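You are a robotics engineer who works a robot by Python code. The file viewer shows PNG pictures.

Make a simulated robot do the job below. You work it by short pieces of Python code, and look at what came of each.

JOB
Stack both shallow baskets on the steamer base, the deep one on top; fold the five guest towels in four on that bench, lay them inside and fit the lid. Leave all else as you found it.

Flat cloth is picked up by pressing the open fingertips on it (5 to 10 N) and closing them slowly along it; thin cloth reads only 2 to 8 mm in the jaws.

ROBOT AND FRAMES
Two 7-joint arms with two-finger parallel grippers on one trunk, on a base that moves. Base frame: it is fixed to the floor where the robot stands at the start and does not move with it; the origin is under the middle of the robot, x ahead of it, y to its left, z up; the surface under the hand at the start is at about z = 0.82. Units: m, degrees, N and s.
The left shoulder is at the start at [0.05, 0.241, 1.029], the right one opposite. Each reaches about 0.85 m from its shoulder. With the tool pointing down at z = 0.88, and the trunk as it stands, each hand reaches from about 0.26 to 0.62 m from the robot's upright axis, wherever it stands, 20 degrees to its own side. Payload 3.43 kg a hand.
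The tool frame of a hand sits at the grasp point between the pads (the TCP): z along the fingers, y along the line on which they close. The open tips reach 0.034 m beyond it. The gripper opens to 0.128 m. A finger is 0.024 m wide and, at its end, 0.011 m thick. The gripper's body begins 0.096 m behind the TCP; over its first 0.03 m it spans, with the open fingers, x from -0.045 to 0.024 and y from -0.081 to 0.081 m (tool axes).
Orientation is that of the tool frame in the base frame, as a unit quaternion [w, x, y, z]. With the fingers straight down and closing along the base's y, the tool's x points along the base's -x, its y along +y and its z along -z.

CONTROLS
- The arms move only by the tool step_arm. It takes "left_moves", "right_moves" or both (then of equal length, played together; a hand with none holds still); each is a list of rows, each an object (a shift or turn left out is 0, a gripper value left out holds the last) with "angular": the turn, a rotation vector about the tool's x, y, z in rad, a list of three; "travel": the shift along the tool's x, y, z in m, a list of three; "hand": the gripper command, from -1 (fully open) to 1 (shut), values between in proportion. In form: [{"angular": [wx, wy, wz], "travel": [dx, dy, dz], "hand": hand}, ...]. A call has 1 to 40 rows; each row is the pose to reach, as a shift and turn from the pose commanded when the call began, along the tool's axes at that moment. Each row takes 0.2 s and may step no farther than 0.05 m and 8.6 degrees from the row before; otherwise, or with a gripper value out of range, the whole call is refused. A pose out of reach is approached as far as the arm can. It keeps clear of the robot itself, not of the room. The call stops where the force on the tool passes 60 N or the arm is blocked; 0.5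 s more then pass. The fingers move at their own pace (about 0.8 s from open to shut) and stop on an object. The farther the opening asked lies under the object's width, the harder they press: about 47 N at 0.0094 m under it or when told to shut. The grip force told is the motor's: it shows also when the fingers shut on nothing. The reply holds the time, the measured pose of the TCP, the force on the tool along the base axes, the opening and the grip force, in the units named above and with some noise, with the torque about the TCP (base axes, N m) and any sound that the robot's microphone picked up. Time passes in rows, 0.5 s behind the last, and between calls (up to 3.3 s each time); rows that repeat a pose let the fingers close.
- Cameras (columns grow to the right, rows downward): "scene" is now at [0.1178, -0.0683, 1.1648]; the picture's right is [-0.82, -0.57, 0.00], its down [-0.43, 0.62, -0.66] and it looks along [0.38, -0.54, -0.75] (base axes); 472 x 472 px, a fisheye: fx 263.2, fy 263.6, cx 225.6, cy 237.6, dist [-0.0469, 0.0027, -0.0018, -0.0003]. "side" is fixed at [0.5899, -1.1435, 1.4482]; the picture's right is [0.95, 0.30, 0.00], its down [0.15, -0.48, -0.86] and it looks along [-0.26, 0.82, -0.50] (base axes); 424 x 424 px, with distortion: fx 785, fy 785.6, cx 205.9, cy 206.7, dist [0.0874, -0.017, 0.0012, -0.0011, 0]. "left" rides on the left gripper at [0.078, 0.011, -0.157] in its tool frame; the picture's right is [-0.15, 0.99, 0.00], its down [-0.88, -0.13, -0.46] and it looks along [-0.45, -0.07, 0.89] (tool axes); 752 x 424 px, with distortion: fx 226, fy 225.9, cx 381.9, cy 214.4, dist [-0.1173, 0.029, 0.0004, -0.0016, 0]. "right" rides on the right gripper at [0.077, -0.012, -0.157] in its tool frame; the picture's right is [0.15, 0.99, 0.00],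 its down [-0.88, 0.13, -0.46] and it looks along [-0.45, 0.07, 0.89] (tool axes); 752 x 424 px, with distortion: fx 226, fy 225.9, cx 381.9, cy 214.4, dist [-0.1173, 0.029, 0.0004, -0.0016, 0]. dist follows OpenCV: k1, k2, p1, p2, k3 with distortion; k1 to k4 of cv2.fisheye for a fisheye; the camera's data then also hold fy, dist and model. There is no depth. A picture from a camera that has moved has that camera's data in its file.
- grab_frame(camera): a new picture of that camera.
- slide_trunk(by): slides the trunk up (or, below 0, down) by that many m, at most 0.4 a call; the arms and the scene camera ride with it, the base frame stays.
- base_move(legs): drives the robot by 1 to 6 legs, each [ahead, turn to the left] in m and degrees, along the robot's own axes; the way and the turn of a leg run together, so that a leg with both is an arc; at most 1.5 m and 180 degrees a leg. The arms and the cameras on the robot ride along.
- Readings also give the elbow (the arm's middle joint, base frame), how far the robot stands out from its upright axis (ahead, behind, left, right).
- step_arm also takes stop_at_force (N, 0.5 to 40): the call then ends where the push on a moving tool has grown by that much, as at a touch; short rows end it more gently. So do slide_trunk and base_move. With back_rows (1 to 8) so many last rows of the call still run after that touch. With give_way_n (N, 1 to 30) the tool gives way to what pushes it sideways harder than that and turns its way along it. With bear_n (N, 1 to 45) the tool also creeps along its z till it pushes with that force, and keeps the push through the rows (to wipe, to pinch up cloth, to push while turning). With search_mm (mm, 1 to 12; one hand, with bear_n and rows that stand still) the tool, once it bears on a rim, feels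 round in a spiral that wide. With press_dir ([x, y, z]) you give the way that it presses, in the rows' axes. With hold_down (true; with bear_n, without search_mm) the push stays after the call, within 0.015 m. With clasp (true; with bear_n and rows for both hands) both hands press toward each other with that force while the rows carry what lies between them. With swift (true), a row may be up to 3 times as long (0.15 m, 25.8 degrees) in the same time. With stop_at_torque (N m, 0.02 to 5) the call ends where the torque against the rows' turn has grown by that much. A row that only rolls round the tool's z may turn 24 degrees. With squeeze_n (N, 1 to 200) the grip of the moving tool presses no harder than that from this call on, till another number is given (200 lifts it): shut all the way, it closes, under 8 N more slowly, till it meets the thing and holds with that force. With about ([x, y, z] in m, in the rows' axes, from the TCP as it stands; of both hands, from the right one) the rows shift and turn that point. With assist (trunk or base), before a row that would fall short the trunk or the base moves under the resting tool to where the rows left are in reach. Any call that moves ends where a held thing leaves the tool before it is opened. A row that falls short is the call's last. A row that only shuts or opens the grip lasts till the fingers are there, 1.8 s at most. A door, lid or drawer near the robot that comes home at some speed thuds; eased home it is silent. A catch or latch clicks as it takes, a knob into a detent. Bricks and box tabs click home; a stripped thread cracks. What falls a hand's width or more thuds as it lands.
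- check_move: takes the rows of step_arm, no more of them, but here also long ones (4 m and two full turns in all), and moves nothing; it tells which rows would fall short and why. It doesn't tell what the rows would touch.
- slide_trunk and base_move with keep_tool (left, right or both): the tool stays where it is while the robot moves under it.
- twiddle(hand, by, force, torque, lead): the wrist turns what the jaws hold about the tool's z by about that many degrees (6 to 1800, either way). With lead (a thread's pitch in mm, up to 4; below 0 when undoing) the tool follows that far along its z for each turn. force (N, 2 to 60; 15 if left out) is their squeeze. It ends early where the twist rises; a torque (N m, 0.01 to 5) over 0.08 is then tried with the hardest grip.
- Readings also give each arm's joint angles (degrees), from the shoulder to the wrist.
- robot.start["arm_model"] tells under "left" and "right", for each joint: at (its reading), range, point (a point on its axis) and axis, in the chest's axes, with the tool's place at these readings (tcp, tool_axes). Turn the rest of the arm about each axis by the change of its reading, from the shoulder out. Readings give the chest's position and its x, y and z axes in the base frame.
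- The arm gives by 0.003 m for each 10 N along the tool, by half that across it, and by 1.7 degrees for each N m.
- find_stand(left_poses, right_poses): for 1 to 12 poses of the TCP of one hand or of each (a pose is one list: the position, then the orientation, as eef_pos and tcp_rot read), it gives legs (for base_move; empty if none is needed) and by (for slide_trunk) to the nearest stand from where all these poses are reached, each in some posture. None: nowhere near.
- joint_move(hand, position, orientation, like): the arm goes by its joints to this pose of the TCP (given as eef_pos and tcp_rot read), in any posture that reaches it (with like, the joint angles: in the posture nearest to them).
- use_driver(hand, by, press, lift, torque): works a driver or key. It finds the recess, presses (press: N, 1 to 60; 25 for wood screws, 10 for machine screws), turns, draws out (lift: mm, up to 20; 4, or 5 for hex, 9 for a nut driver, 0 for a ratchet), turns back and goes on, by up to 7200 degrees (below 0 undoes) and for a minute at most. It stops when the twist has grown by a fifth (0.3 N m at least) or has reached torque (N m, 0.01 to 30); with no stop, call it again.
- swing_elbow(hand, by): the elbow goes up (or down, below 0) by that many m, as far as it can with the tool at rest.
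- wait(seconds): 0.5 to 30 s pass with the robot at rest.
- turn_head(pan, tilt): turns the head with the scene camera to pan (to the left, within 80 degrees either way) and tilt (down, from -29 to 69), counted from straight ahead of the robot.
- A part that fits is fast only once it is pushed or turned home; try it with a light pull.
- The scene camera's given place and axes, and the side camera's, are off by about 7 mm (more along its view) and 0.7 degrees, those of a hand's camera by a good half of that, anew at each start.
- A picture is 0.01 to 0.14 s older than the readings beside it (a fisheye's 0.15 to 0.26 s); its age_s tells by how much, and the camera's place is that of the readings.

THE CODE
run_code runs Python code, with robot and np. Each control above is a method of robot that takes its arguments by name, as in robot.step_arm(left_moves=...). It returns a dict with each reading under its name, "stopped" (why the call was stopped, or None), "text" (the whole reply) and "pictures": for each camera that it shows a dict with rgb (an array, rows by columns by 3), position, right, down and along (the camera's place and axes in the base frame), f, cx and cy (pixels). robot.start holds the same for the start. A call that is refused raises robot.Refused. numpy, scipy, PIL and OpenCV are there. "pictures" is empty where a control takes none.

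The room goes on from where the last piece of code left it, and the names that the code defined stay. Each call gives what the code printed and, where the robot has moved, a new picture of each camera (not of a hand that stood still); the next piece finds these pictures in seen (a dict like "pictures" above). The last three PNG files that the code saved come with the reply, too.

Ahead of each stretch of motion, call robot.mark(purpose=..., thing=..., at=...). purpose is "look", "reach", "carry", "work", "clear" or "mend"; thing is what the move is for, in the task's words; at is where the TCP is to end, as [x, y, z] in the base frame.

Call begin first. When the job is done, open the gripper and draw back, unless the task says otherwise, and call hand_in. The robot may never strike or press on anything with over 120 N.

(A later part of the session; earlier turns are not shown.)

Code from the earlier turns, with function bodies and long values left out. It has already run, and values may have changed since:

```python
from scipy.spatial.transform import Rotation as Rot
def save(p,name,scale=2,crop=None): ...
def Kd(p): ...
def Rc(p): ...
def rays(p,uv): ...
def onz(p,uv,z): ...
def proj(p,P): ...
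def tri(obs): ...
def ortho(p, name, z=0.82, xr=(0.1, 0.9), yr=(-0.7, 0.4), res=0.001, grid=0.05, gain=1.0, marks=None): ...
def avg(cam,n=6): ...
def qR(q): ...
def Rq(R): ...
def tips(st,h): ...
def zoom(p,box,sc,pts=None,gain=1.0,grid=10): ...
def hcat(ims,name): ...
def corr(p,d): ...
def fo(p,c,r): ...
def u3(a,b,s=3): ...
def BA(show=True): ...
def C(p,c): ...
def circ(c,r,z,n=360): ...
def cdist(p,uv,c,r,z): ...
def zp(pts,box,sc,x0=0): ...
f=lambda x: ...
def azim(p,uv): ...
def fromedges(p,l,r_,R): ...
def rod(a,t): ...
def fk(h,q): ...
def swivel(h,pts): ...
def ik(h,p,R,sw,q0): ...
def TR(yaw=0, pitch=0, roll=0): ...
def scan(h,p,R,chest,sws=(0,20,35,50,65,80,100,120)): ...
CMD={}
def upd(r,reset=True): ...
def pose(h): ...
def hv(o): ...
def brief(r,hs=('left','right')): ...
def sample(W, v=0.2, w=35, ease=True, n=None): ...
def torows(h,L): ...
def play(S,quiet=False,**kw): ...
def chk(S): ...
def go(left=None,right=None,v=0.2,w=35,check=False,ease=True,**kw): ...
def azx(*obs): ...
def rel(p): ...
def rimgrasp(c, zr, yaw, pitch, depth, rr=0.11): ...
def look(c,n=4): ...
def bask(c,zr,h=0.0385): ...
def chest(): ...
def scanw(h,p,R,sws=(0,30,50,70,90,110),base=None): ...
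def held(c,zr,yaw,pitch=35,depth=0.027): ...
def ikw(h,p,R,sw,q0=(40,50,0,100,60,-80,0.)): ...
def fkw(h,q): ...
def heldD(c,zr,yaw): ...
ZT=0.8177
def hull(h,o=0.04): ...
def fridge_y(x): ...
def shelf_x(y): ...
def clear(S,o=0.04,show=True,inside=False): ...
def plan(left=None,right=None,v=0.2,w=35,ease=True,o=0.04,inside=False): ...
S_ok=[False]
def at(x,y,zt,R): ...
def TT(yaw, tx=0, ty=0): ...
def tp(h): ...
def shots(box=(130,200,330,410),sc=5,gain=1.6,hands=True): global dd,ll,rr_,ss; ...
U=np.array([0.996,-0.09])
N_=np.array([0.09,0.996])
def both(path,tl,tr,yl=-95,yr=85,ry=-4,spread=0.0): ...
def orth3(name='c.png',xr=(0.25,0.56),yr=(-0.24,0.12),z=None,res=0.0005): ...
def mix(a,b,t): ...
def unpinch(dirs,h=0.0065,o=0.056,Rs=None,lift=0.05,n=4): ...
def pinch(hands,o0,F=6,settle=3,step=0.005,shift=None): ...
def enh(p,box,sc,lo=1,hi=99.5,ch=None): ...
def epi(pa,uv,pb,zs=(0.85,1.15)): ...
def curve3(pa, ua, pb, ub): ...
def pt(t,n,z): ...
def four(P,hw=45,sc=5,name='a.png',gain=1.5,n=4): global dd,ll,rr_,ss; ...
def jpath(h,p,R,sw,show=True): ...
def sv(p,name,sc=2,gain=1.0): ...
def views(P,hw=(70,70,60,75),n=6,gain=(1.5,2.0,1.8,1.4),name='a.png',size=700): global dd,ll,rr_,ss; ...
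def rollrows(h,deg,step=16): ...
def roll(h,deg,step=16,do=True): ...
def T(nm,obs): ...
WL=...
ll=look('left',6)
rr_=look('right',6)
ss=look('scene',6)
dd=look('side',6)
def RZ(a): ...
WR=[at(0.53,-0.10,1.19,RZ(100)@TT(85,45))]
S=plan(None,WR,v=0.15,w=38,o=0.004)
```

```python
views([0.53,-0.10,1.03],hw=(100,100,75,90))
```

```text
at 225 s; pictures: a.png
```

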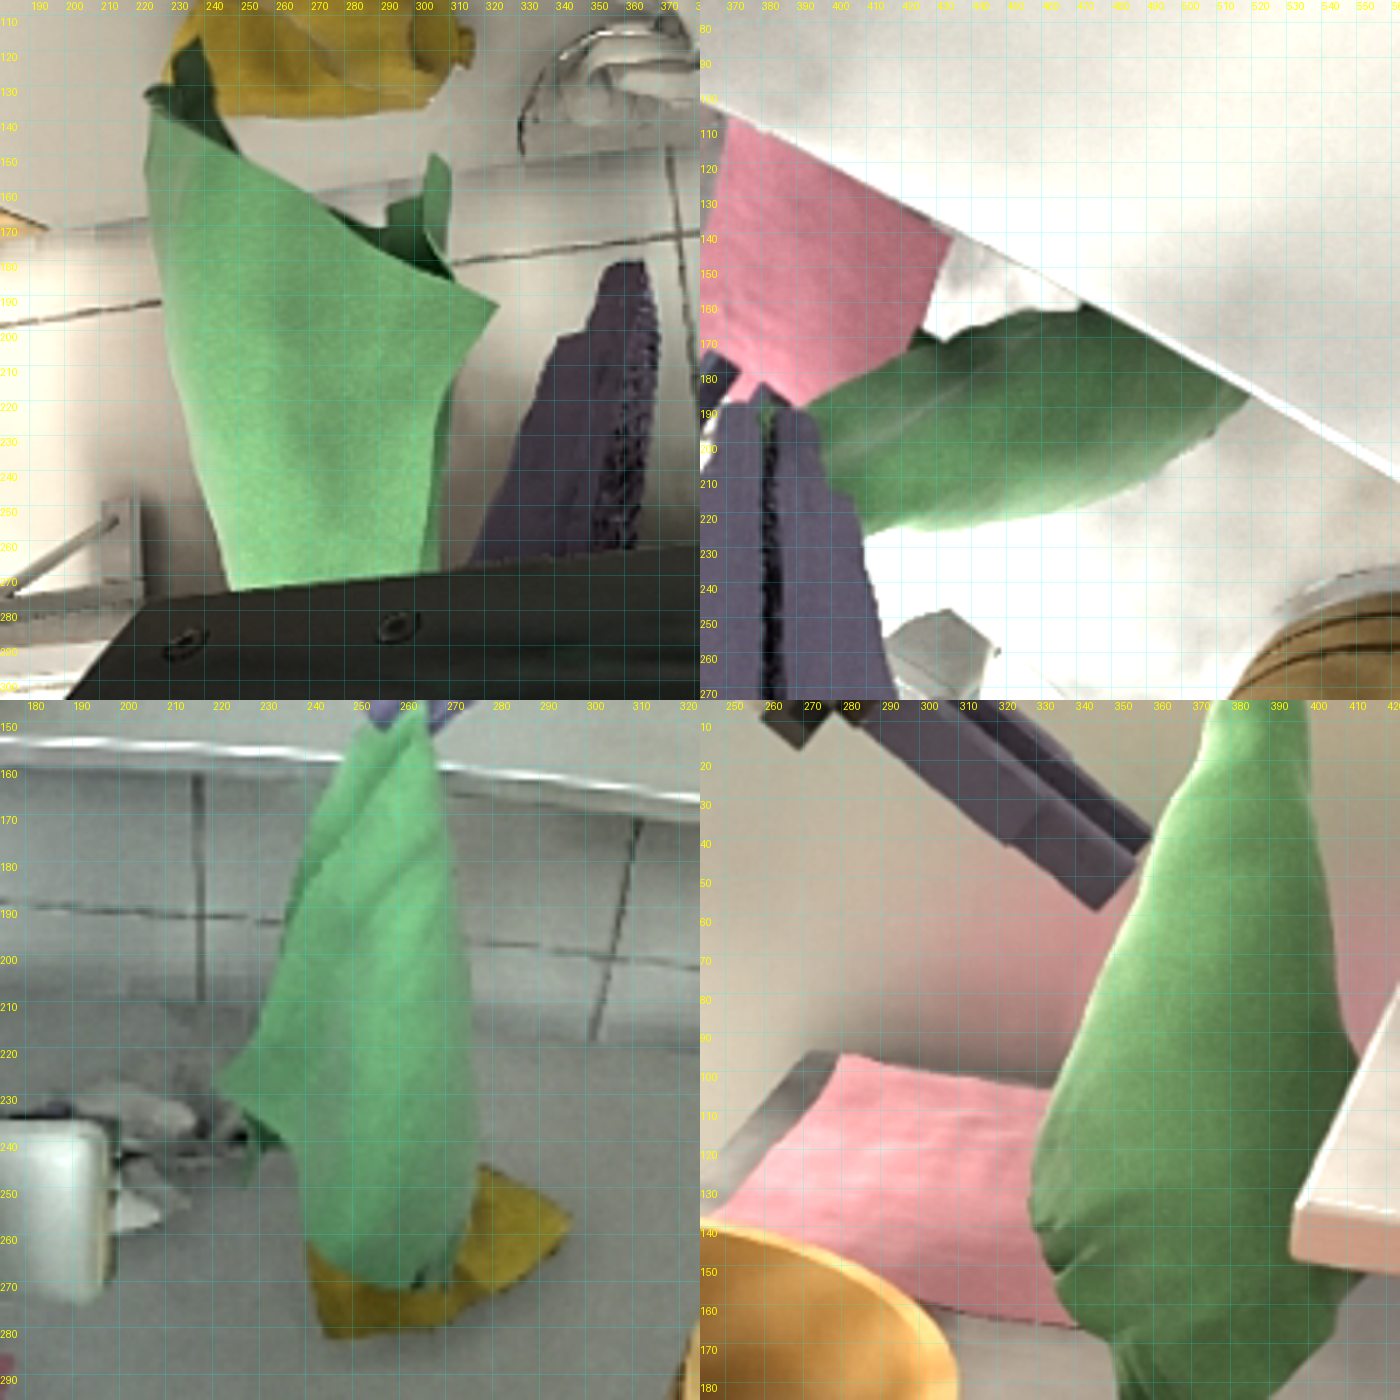

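```python
ll=look('left',6); rr_=look('right',4); ss=look('scene',8); dd=look('side',4)
hcat([zoom(ss,(210,140,290,280),7,None,2.0),zoom(ll,(215,105,345,280),5.6,None,1.8)],'a.png')
```

```text
at 225 s; pictures: a.png
```

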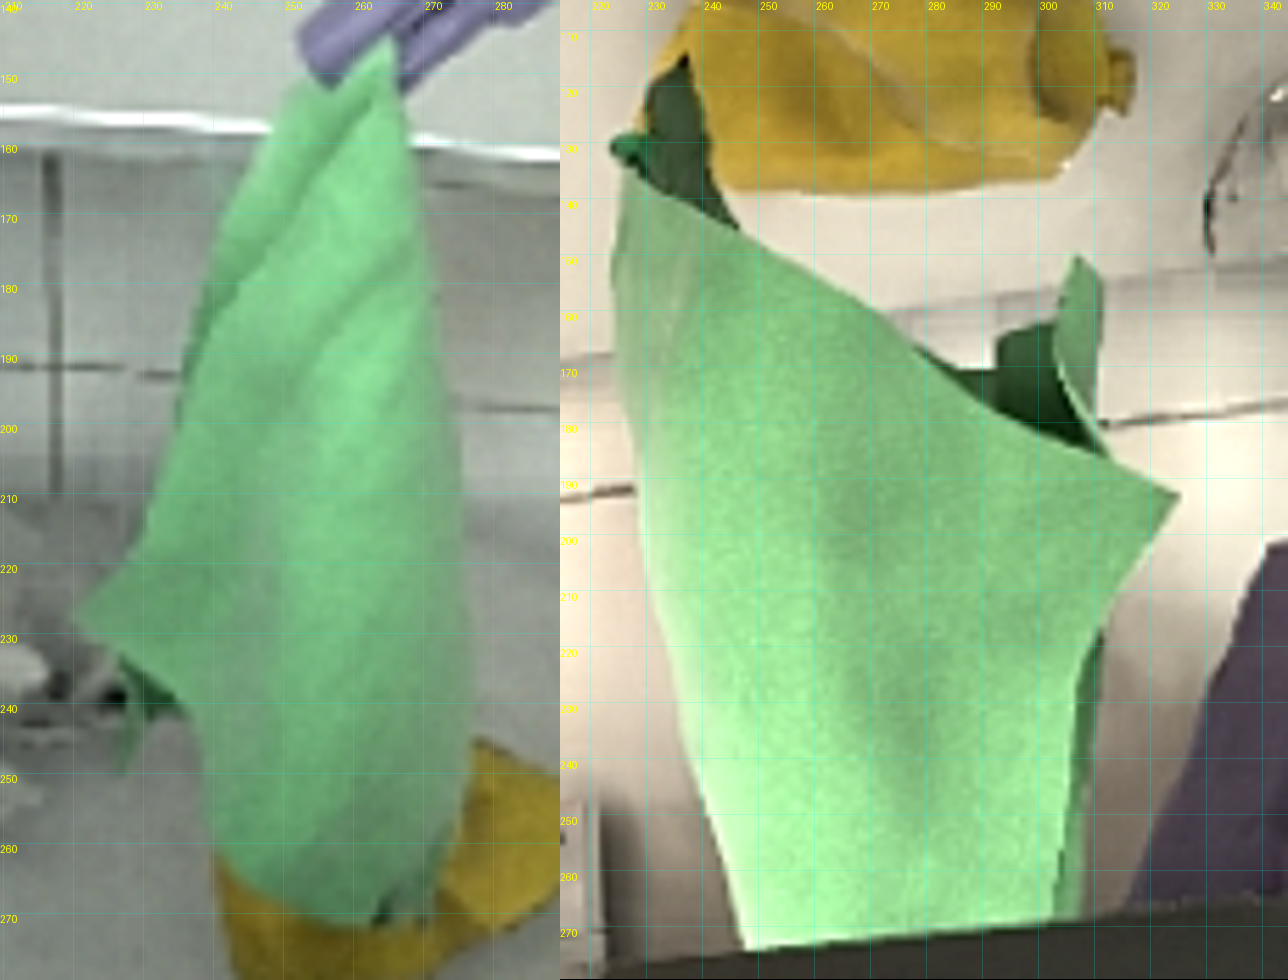

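```python
T('L',[(ll,(325.5,193)),(ss,(219.8,228.5))])
T('D',[(ll,(307,150)),(ss,(226.5,250))])
print('up edge'); print(curve3(ll,[(325.5,193),(318,203),(311,215),(307,228),(305,245),(303,265)],ss,[(219.8,228.5),(226,222),(230,215),(233,204),(236,192),(240,183),(250,172),(258,160),(264,145)]))
print('low edge'); print(curve3(ll,[(325.5,193),(315,188),(303,183),(290,177),(278,166),(262,155)],ss,[(219.8,228.5),(226,234),(233,238),(237,243),(238.5,252),(240,262),(246,268)]))
```

```text
L [ 0.5121 -0.0355  1.0236] [0.0018 0.0018] | ll [324.2 192.2] rr [426.4 167.6] ss [219.2 227.9] dd [382.6  81.8]
D [ 0.5035 -0.0511  0.9695] [0.0006 0.0006] | ll [306.6 149.7] rr [449.7 171.6] ss [226.3 249.8] dd [371.4 119.5]
up edge
[[ 0.5711 -0.053   1.0084  0.    ]
 [ 0.5326 -0.0516  1.0308  0.    ]
 [ 0.5096 -0.0529  1.0494  0.    ]
 [ 0.5075 -0.0581  1.0645  0.    ]
 [ 0.5074 -0.0621  1.0839  0.    ]
 [ 0.5072 -0.0663  1.1065  0.    ]]
low edge
[[ 5.1210e-01 -3.5500e-02  1.0236e+00  1.8000e-03]
 [ 5.0680e-01 -4.4600e-02  1.0183e+00  0.0000e+00]
 [ 5.0230e-01 -5.7300e-02  1.0114e+00  1.0000e-04]
 [ 4.9580e-01 -7.0200e-02  1.0038e+00  0.0000e+00]
 [ 4.8070e-01 -7.6400e-02  9.9450e-01  0.0000e+00]
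 [ 4.5660e-01 -8.0500e-02  9.9040e-01  1.0000e-04]]
at 225 s; pictures: none, as the robot has not moved
```

```python
print(curve3(ll,[(307,150),(304,160),(304,170),(308,180),(312,186)],ss,[(226.5,250),(228.5,244),(228.5,239),(226,234),(226,228)]))
print(curve3(ll,[(307,150),(311,156),(311,170),(311,180)],ss,[(226.5,250),(225.5,245),(227,240),(226,234),(226,228)]))
for az in(-70,-80,-90):
    R_=TR(az,60); WL=[at(0.485,0.015,1.05,TR(az*0.55,56))+(0.03,),at(*(np.array([0.503,-0.058,1.024])-0.045*R_[:,2]),R_),at(0.503,-0.058,1.024,R_)]
    S=plan(WL,None,v=0.12,w=35)
```

```text
[[ 0.5068 -0.0519  0.9683  0.    ]
 [ 0.5021 -0.0544  0.983   0.    ]
 [ 0.5031 -0.0555  0.9952  0.    ]
 [ 0.5057 -0.0523  1.0075  0.    ]
 [ 0.5109 -0.0497  1.014   0.    ]]
[[ 0.5048 -0.0511  0.9694  0.    ]
 [ 0.5113 -0.0489  0.975   0.    ]
 [ 0.5147 -0.0512  0.992   0.    ]
 [ 0.51   -0.0502  1.0066  0.    ]]
clear: {'l.elbowworst': '-0.044@7'} hands 0.140@13
check: 13 rows; every row is in reach
clear: {'l.shelf': '0.048@15', 'l.elbowworst': '-0.045@7'} hands 0.139@15
check: 15 rows; every row is in reach
clear: {'l.shelf': '0.028@16', 'l.elbowworst': '-0.047@7'} hands 0.134@16
check: 16 rows; every row is in reach
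at 225 s; pictures: scene, side
```

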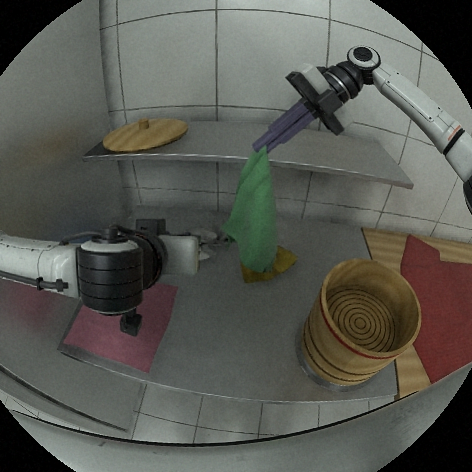

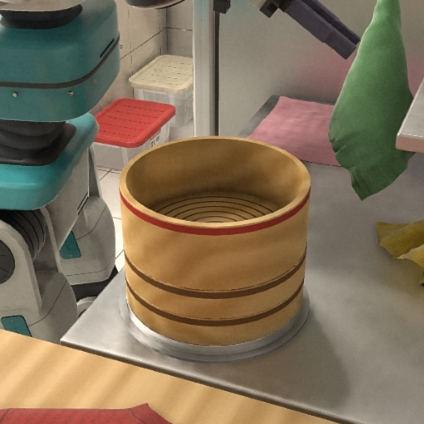

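```python
WL=[at(0.485,0.02,1.055,TR(-12,42))+(0.03,),at(0.50,-0.005,1.055,TR(-45,38)),at(0.505,-0.012,1.052,TR(-72,41)),at(0.505,-0.018,1.046,TR(-90,48))]
S=plan(WL,None,v=0.12,w=35)
```

```text
clear: {'l.shelf': '0.026@15', 'l.elbowworst': '0.004@6'} hands 0.110@7
check: 15 rows; every row is in reach
at 225 s; pictures: scene, side
```

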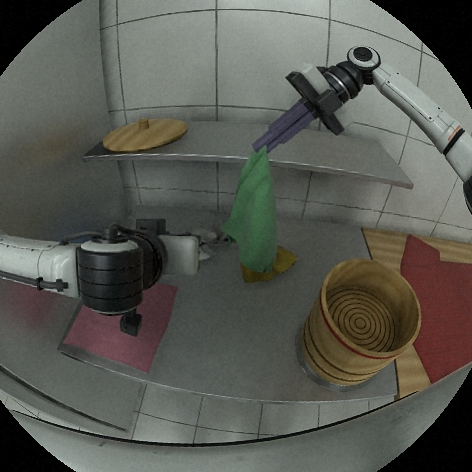

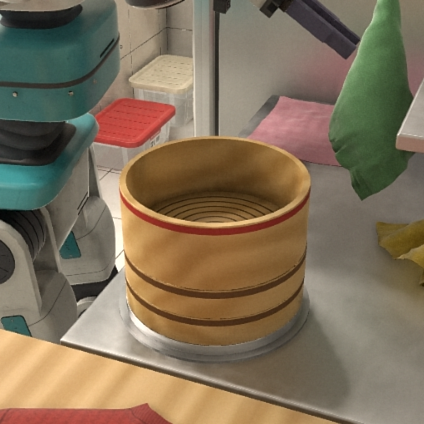

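```python
WL[-1]=at(0.505,-0.018,1.046,TR(-85,47))
S=plan(WL,None,v=0.12,w=35)
robot.mark(purpose='reach',thing='green guest towel (neighbouring corner)',at=WL[-1][0].round(3).tolist())
r=play(S)
views([0.51,-0.04,1.02],hw=(55,70,40,70))
```

```text
clear: {'l.shelf': '0.034@15', 'l.elbowworst': '0.004@7'} hands 0.110@8
check: 15 rows; every row is in reach
t 228.9 stopped: None chest [-0.0446, -0.0898, 1.227] [-0.0446, -0.0906, 9.0]
  left [0.5031, 0.0065, 1.0689] F [-0.7, 0.0, -0.6] T [0.03, 0.03, 0.01] open 0.0299 0.0 q [79.2, 27.0, -70.4, 70.7, 113.9, -71.9, -55.7] E [0.228, 0.32, 1.18]
  > left joints allow a turn about the tool's z of: [120.0, -250.0]
  > stops so far: 1
at 229 s; pictures: scene, left, side, a.png
```

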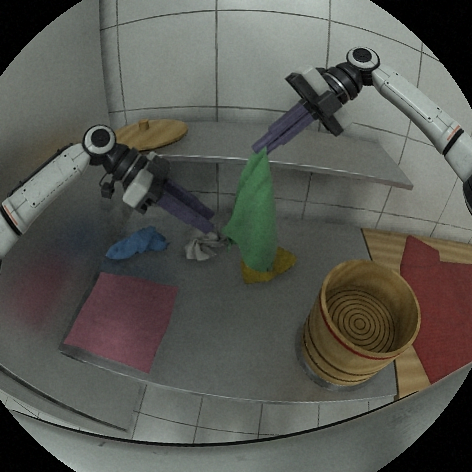

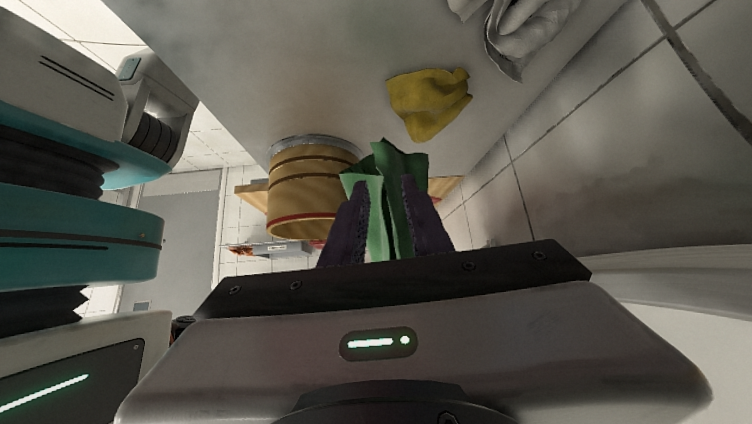

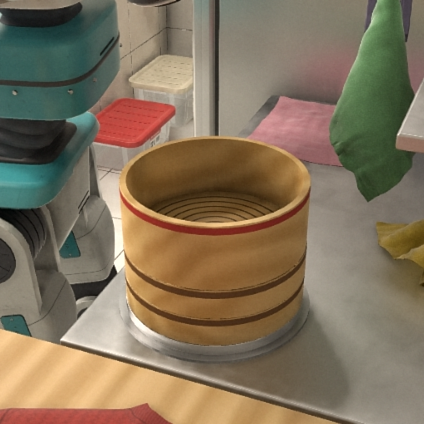

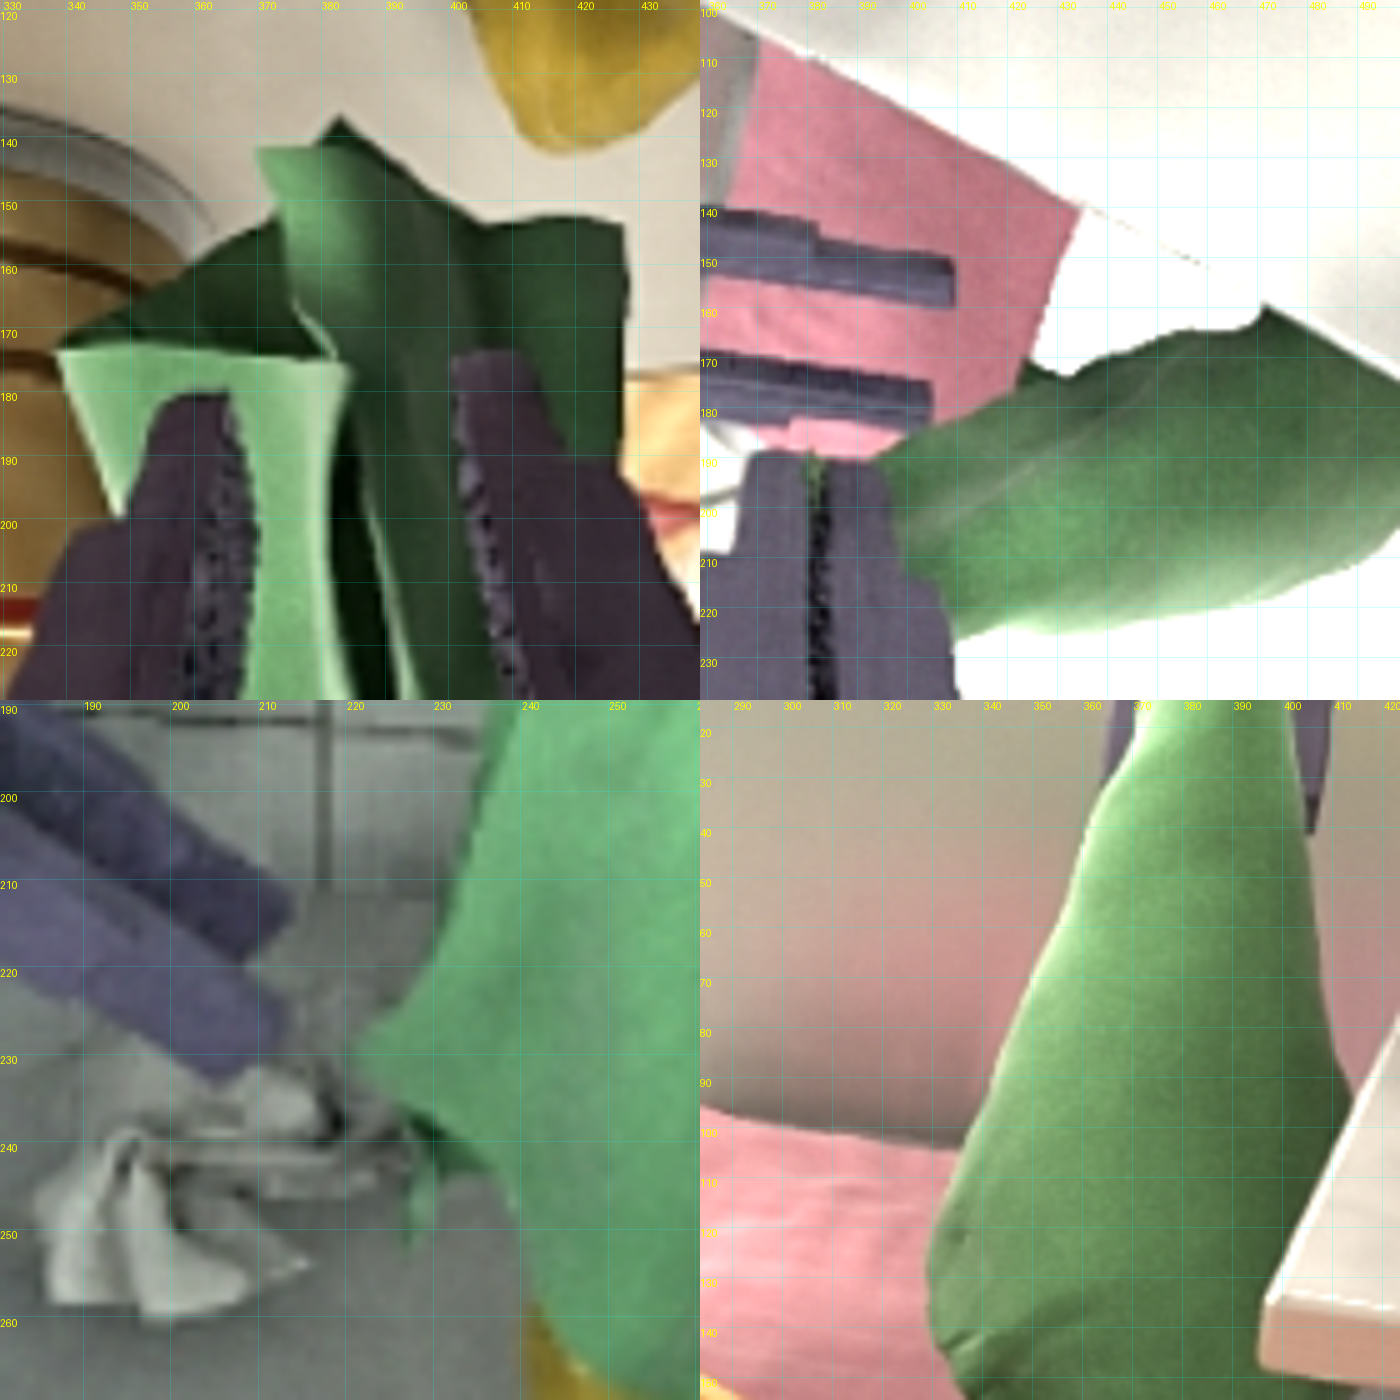

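```python
L_=T('L',[(ll,(384.5,176.5)),(ss,(221.5,229.5)),(rr_,(422.5,170))])
T('D',[(ll,(370,141.5)),(ss,(227.5,252.5))])
R_=TR(-87,48); dx=L_[0]-0.512; dy=L_[1]+0.036; dz=L_[2]-1.023
WL=[at(0.501+dx,-0.034+dy,1.034+dz,R_),at(0.494+dx,-0.048+dy,1.026+dz,R_),at(0.489+dx,-0.062+dy,1.019+dz,R_)]
S=plan(WL,None,v=0.045,w=35)
if S_ok[0] and abs(dx)<0.006 and abs(dy)<0.006:
    r=play(S); views([0.50,-0.055,1.02],hw=(45,70,30,70))
```

```text
L [ 0.5075 -0.0365  1.0264] [0.002  0.0042 0.004 ] | ll [384.2 178.5] rr [425.  170.4] ss [219.5 229.2] dd [379.5  79.9]
D [ 0.4971 -0.0538  0.9697] [0.0004 0.0004] | ll [370.2 141.7] rr [449.7 175.4] ss [227.4 252.7] dd [366.8 119.6]
clear: {'l.shelf': '0.034@1', 'l.elbowworst': '0.036@1'} hands 0.107@7
check: 7 rows; every row is in reach
t 230.9 stopped: None chest [-0.0445, -0.0897, 1.227] [-0.0446, -0.0906, 9.0]
  left [0.4829, -0.0375, 1.0446] F [-0.2, 0.8, -0.2] T [-0.08, -0.02, -0.08] open 0.0299 0.0 q [75.7, 24.9, -71.2, 75.7, 111.4, -67.1, -53.1] E [0.231, 0.31, 1.162]
  > left joints allow a turn about the tool's z of: [120.0, -250.0]
  > stops so far: 1
at 232 s; pictures: scene, left, side, a.png
```

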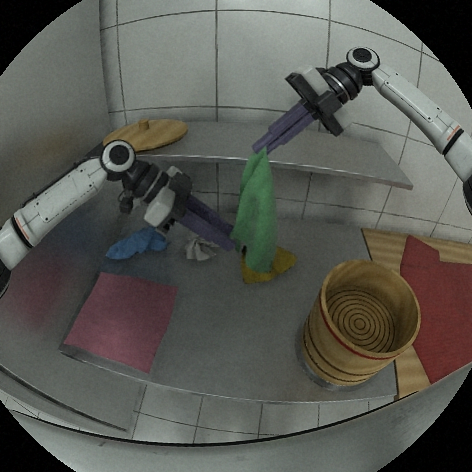

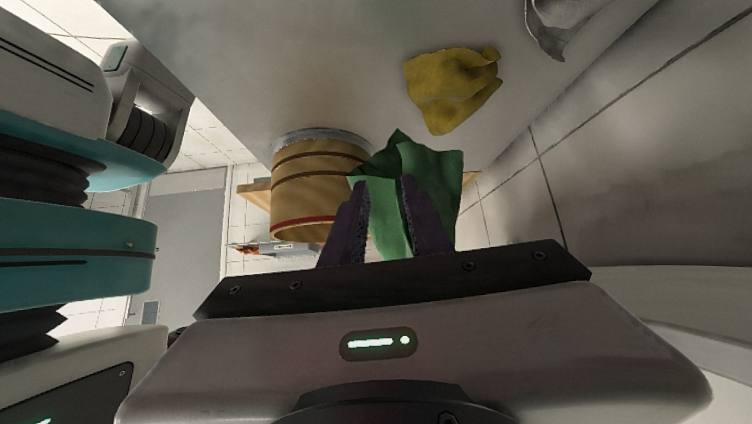

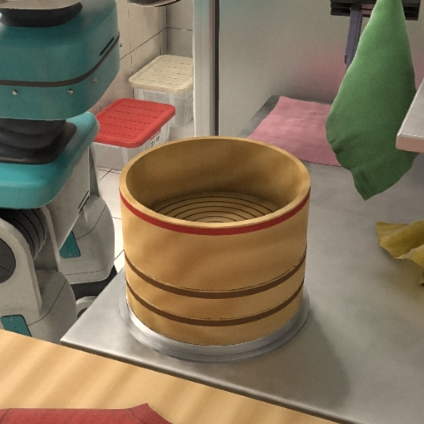

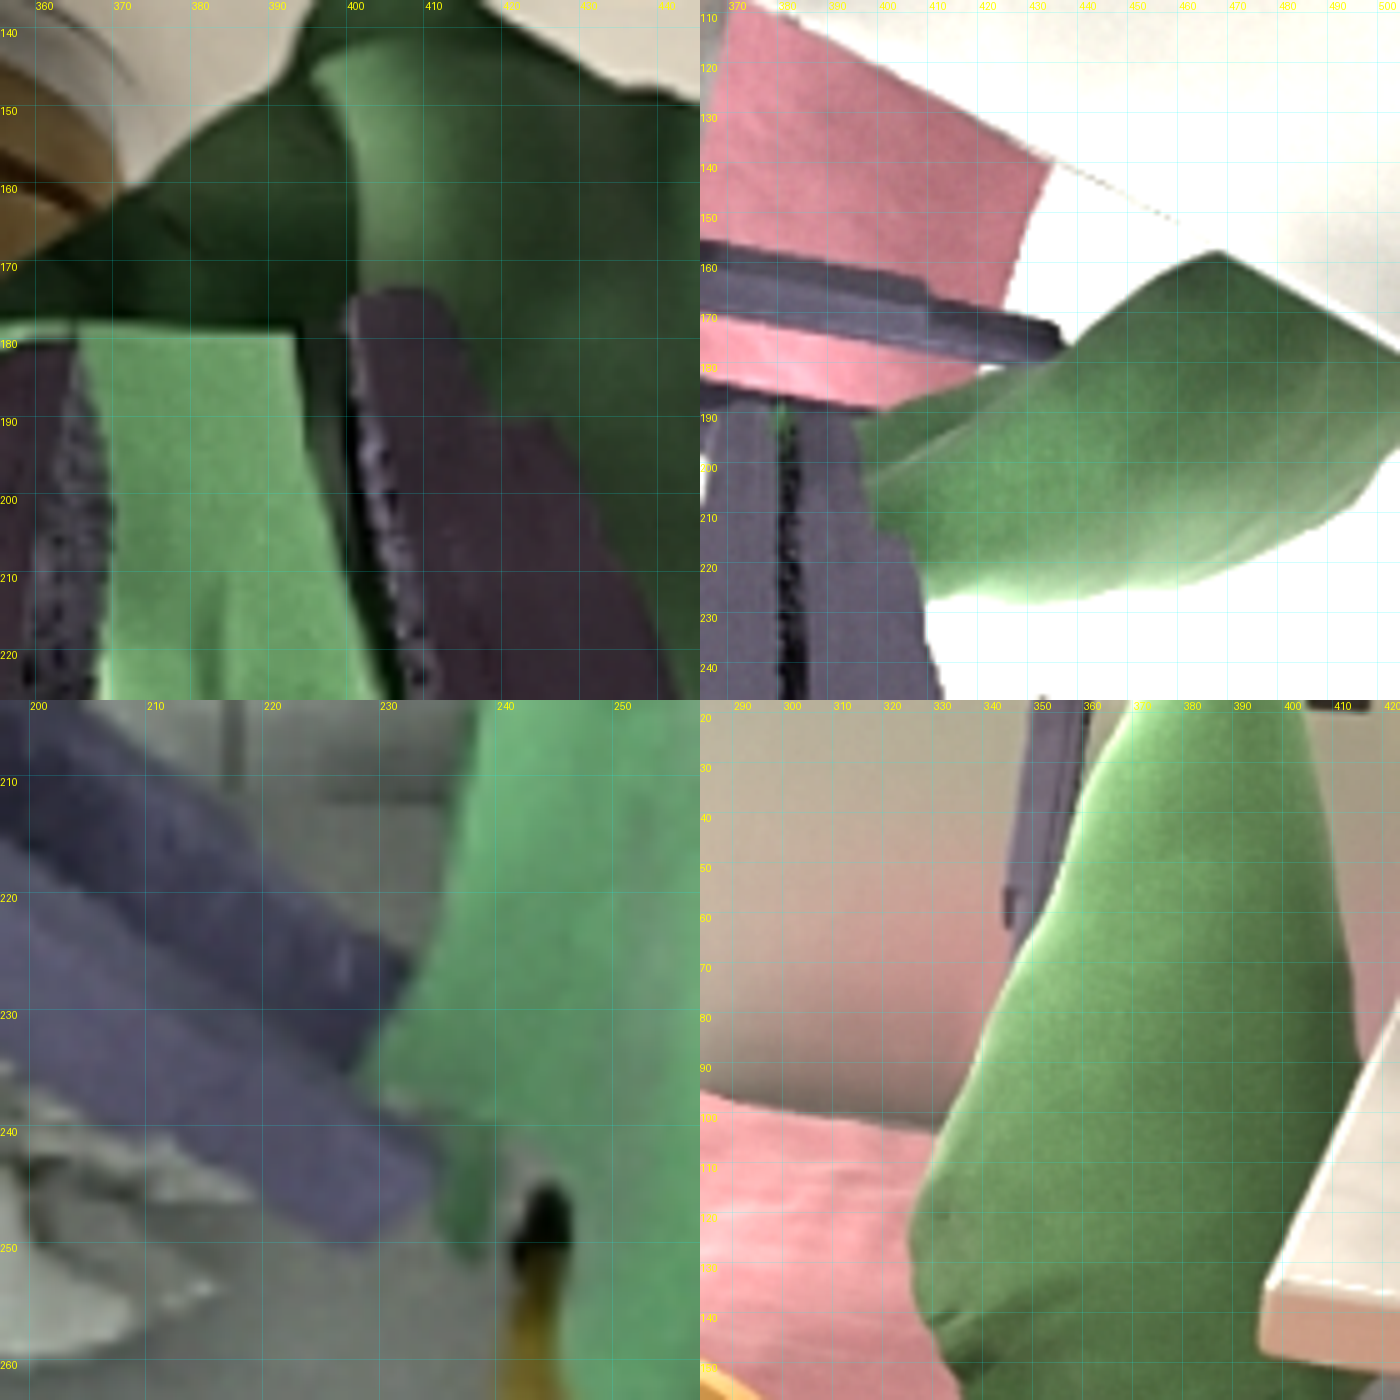

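```python
L_=T('L',[(ll,(393,179.5)),(ss,(227.5,236.5))])
p,R=pose('left'); print('in tool',(R.T@(L_-p)).round(4))
for q in curve3(ll,[(394,190),(396,200),(399,211),(402,222)],ss,[(227.5,236.5),(232,228),(235,220),(237,210),(238,203)]): print(q,(R.T@(q[:3]-p)).round(4))
for q in curve3(ll,[(385,179),(375,178.5),(366,178.5)],ss,[(227.5,236.5),(233,239),(239,242),(243,245),(247,250)]): print(q,(R.T@(q[:3]-p)).round(4))
```

```text
L [ 0.494  -0.0534  1.018 ] [0.0012 0.0012] | ll [394.  180.5] rr [433.9 181.6] ss [227.3 237.1] dd [368.   88.6]
in tool [0.0088 0.0104 0.03  ]
[ 4.930e-01 -5.590e-02  1.026e+00  1.000e-04] [0.0013 0.0092 0.0264]
[ 4.9380e-01 -5.9300e-02  1.0343e+00  1.0000e-04] [-0.0072  0.0098  0.0235]
[ 0.4954 -0.063   1.0435  0.    ] [-0.0166  0.0112  0.0202]
[ 0.4969 -0.0658  1.0531  0.    ] [-0.0257  0.0126  0.0159]
[ 0.4868 -0.089   1.0001  0.    ] [-0.0012  0.0015  0.0681]
[ 0.4775 -0.094   0.9976  0.0019] [-0.0023 -0.008   0.0732]
[ 0.4704 -0.0924  1.      0.0055] [-0.0028 -0.015   0.0702]
at 232 s; pictures: none, as the robot has not moved
```

```python
t=tp('left'); R_=CMD['left'][1]; R2=TR(-95,48)
WL=[at(t[0]-0.004,t[1]+0.011,t[2]+0.002,R_),at(t[0]-0.019,t[1]+0.010,t[2]+0.002,R2),at(t[0]-0.025,t[1]-0.008,t[2]-0.005,R2)]
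S=plan(WL,None,v=0.04,w=35)
if S_ok[0]:
    r=play(S); views([0.48,-0.06,1.02],hw=(45,70,30,70))
```

```text
clear: {'l.shelf': '0.048@1', 'l.elbowworst': '0.035@2'} hands 0.102@7
check: 7 rows; every row is in reach
t 233.6 stopped: None chest [-0.0445, -0.0898, 1.2254] [-0.0446, -0.0906, 9.0]
  left [0.4611, -0.0457, 1.0393] F [1.0, 0.3, -0.7] T [-0.08, 0.3, -0.31] open 0.0299 0.0 q [75.8, 23.3, -71.8, 74.2, 114.7, -71.7, -60.2] E [0.235, 0.302, 1.16]
  > left joints allow a turn about the tool's z of: [110.0, -250.0]
  > stops so far: 1
at 235 s; pictures: scene, left, side, a.png
```

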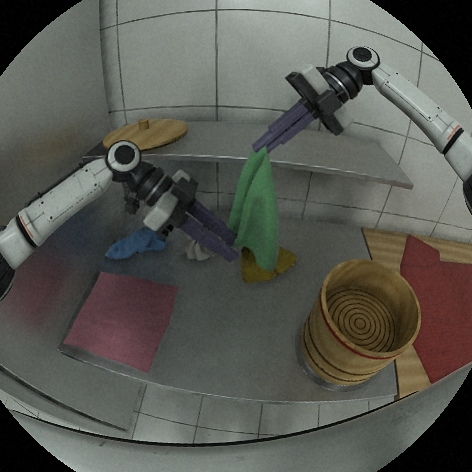

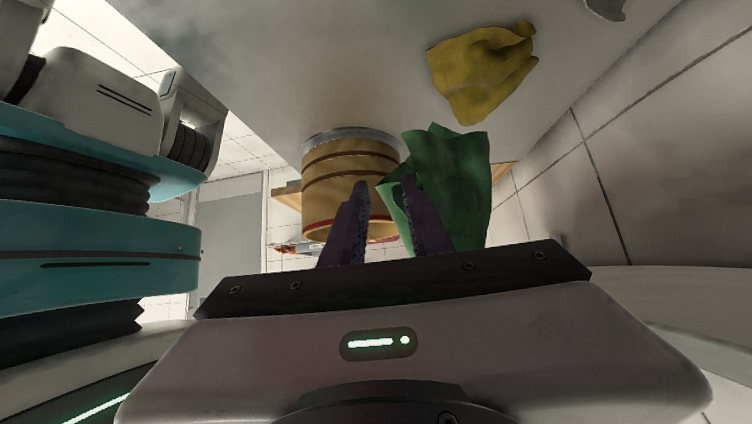

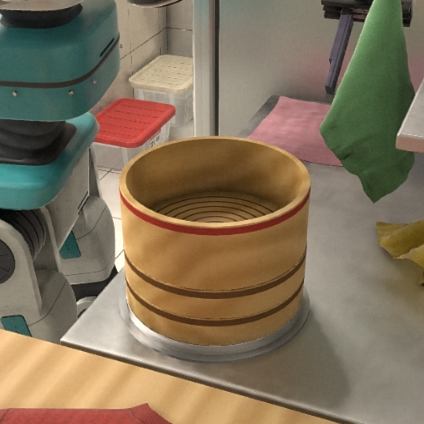

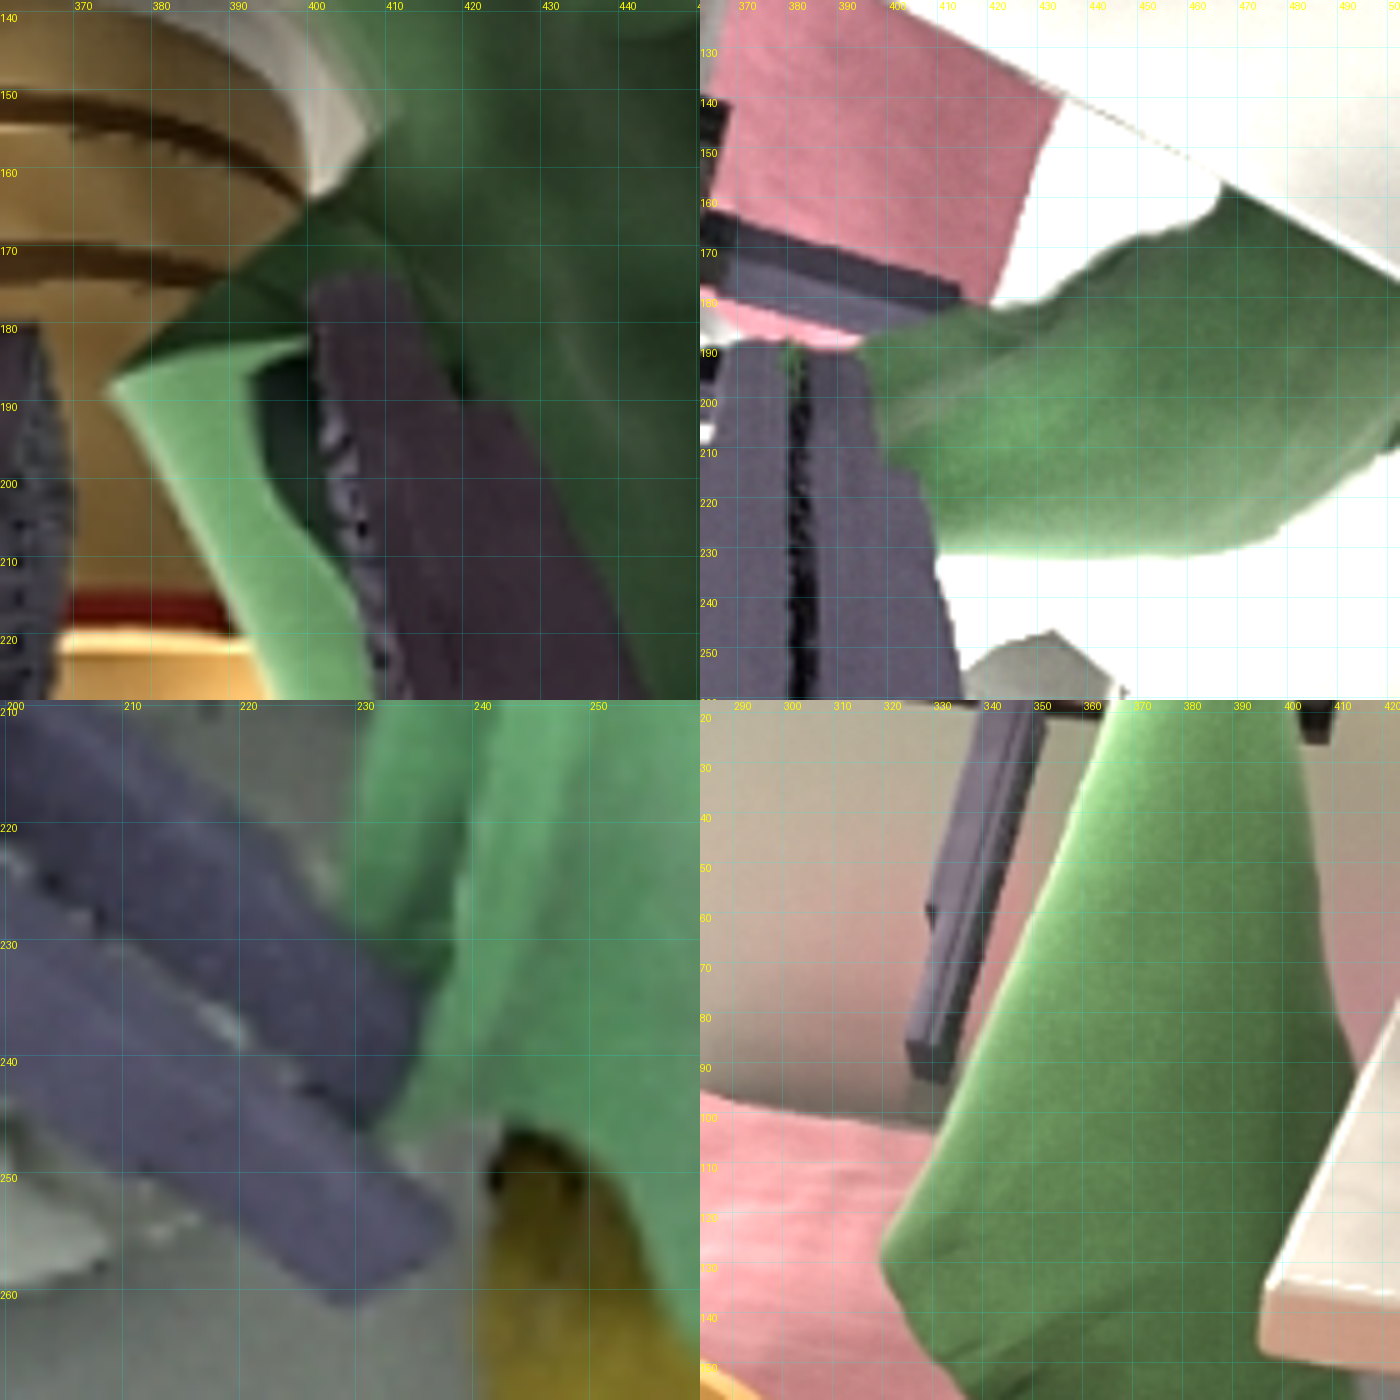

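```python
t=tp('left'); R_=CMD['left'][1]
WL=[at(t[0]+0.026,t[1]-0.002,t[2]+0.002,R_)]
S=plan(WL,None,v=0.07,w=35)
if S_ok[0]:
    r=play(S); views([0.495,-0.06,1.02],hw=(45,70,30,70))
```

```text
clear: {'l.shelf': '0.033@3', 'l.elbowworst': '0.056@1'} hands 0.097@3
check: 3 rows; every row is in reach
t 236.5 stopped: None chest [-0.0446, -0.0897, 1.2254] [-0.0446, -0.0906, 9.0]
  left [0.4864, -0.0479, 1.0411] F [-1.3, 0.3, -0.5] T [0.03, 0.02, 0.08] open 0.0299 0.2 q [76.9, 18.7, -71.0, 65.0, 115.0, -74.4, -64.0] E [0.247, 0.28, 1.164]
  > left joints allow a turn about the tool's z of: [110.0, -250.0]
  > stops so far: 1
at 238 s; pictures: scene, left, side, a.png
```

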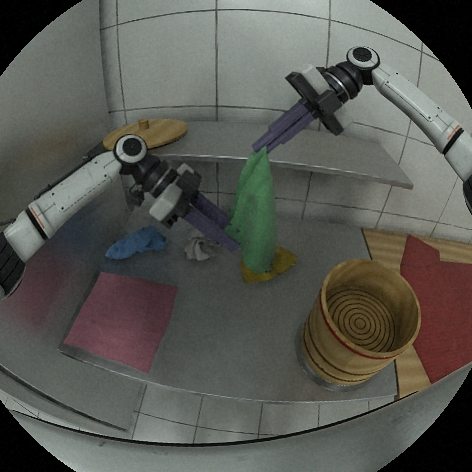

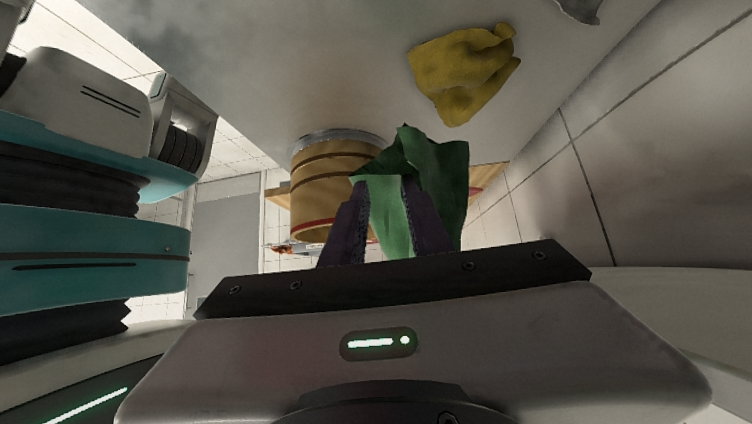

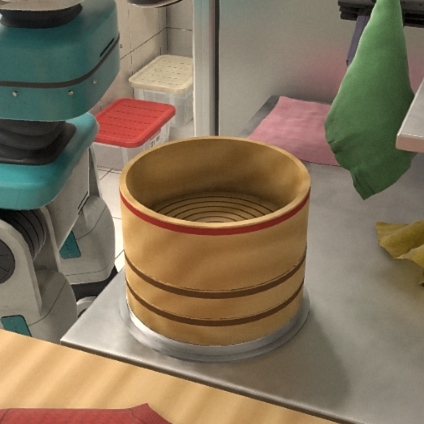

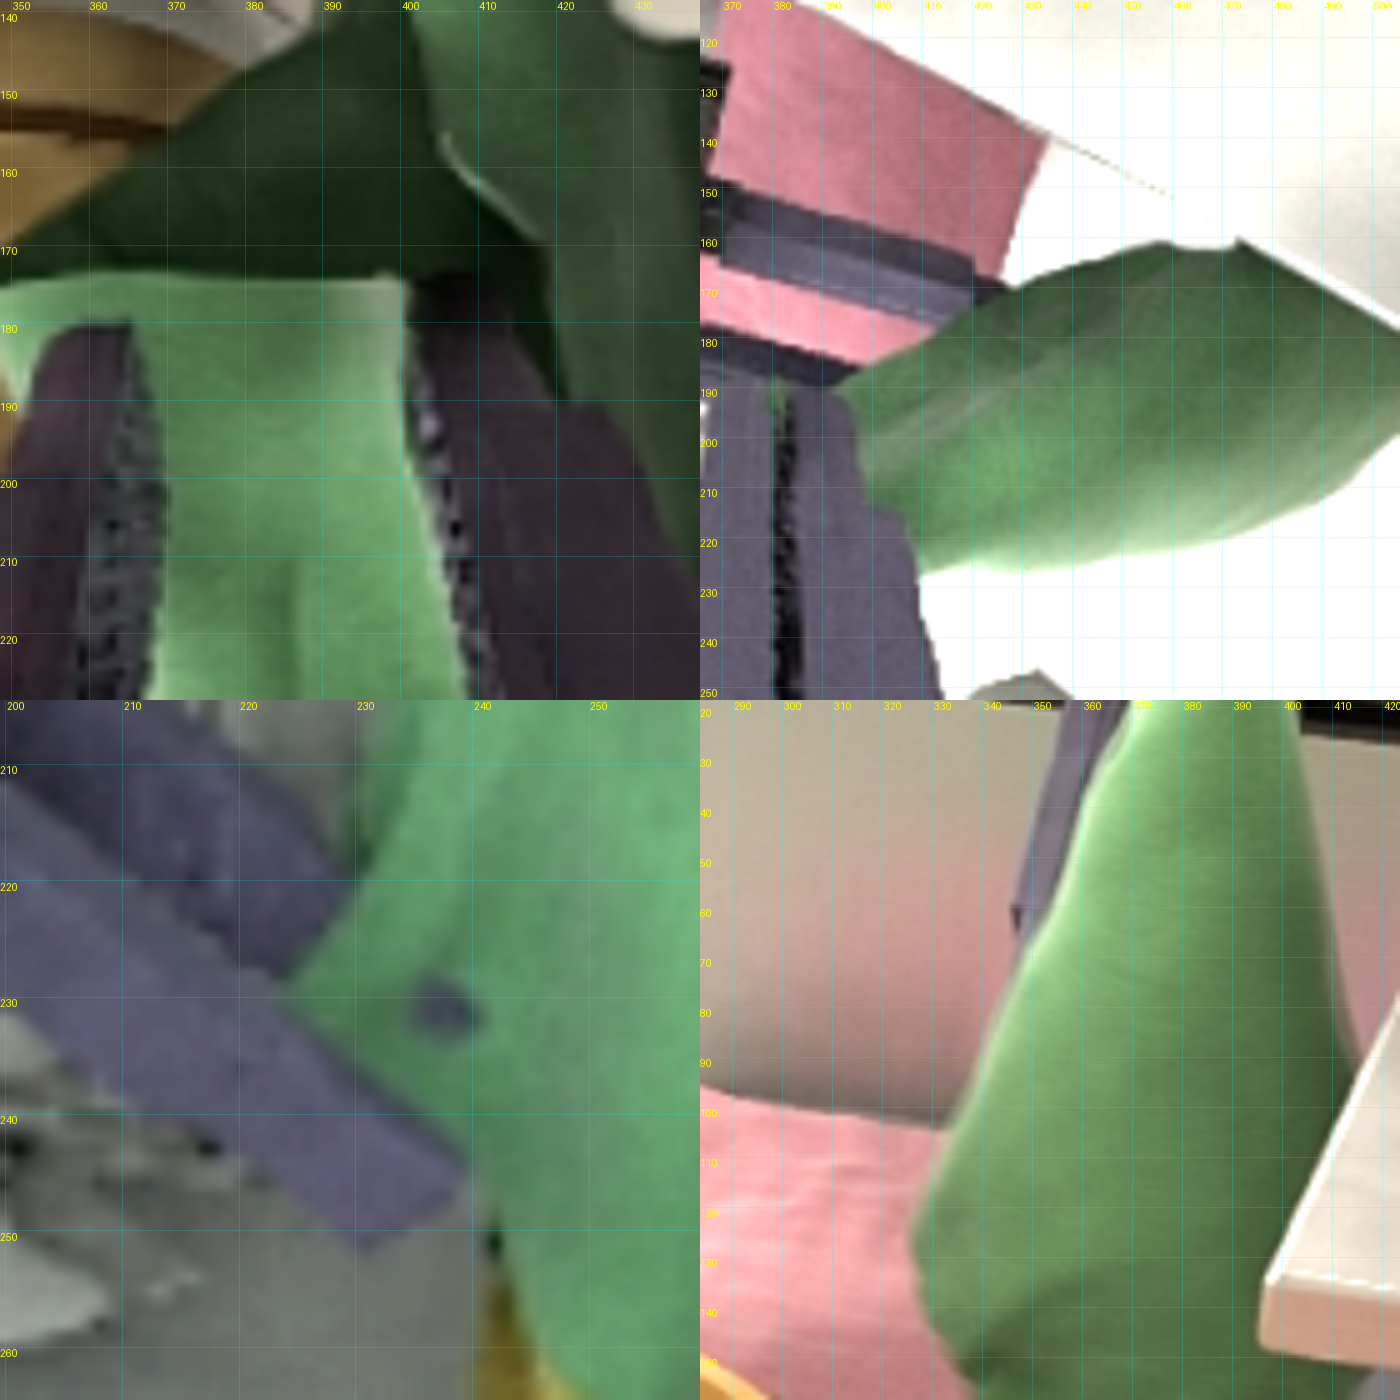

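```python
t=tp('left'); R_=CMD['left'][1]; yv=R_[:,1]
S={'left':[(*at(*(t+yv*0.003),R_),0.02),(*at(*(t+yv*0.009),R_),0.0),(*at(*(t+yv*0.011),R_),0.0)]}
r=play(S)
print(U,N_)
def PL(c,h,tx,sep=0.222,ly=5,ry=-10,yl=-95,yr=85,da=0):
    n=RZ(da)[:2,:2]@N_
    return at(*(np.array(c)+n*sep/2),ZT+h,TT(yl+da,tx,ly)),at(*(np.array(c)-n*sep/2),ZT+h,TT(yr+da,tx,ry))
a,b=PL([0.385,-0.038],0.27,15)
WL=[at(0.47,-0.02,1.035,TT(-95,5,-32)),at(0.43,0.045,1.06,TT(-95,12,-10)),a]
WR=[at(0.51,-0.115,1.185,RZ(60)@TT(85,38)),at(0.45,-0.135,1.15,RZ(10)@TT(80,24)),b]
S=plan(WL,WR,v=0.15,w=35,o=0.004)
def seps(S,k=2): print([round(float(np.linalg.norm(a[0]+0.024*a[1][:,2]-b[0]-0.024*b[1][:,2])),3) for a,b in list(zip(S['left'],S['right']))[::k]])
seps(S,1)
```

```text
t 240.6 stopped: None chest [-0.0446, -0.0897, 1.2254] [-0.0446, -0.0906, 9.0]
  left [0.497, -0.0484, 1.0408] F [-1.0, 0.1, -0.6] T [0.01, -0.07, 0.05] open 0.0018 47.0 q [77.4, 16.7, -70.7, 60.8, 115.1, -75.6, -65.9] E [0.252, 0.27, 1.166]
  > left joints allow a turn about the tool's z of: [110.0, -250.0]
  > stops so far: 1
[ 0.996 -0.09 ] [0.09  0.996]
clear: {'l.shelf': '0.028@1', 'l.elbowworst': '0.019@14'} hands 0.052@18
check: 18 rows; every row is in reach
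[0.18, 0.18, 0.181, 0.182, 0.184, 0.186, 0.189, 0.191, 0.193, 0.195, 0.197, 0.199, 0.201, 0.203, 0.206, 0.208, 0.214, 0.219]
at 241 s; pictures: scene, left, side
```

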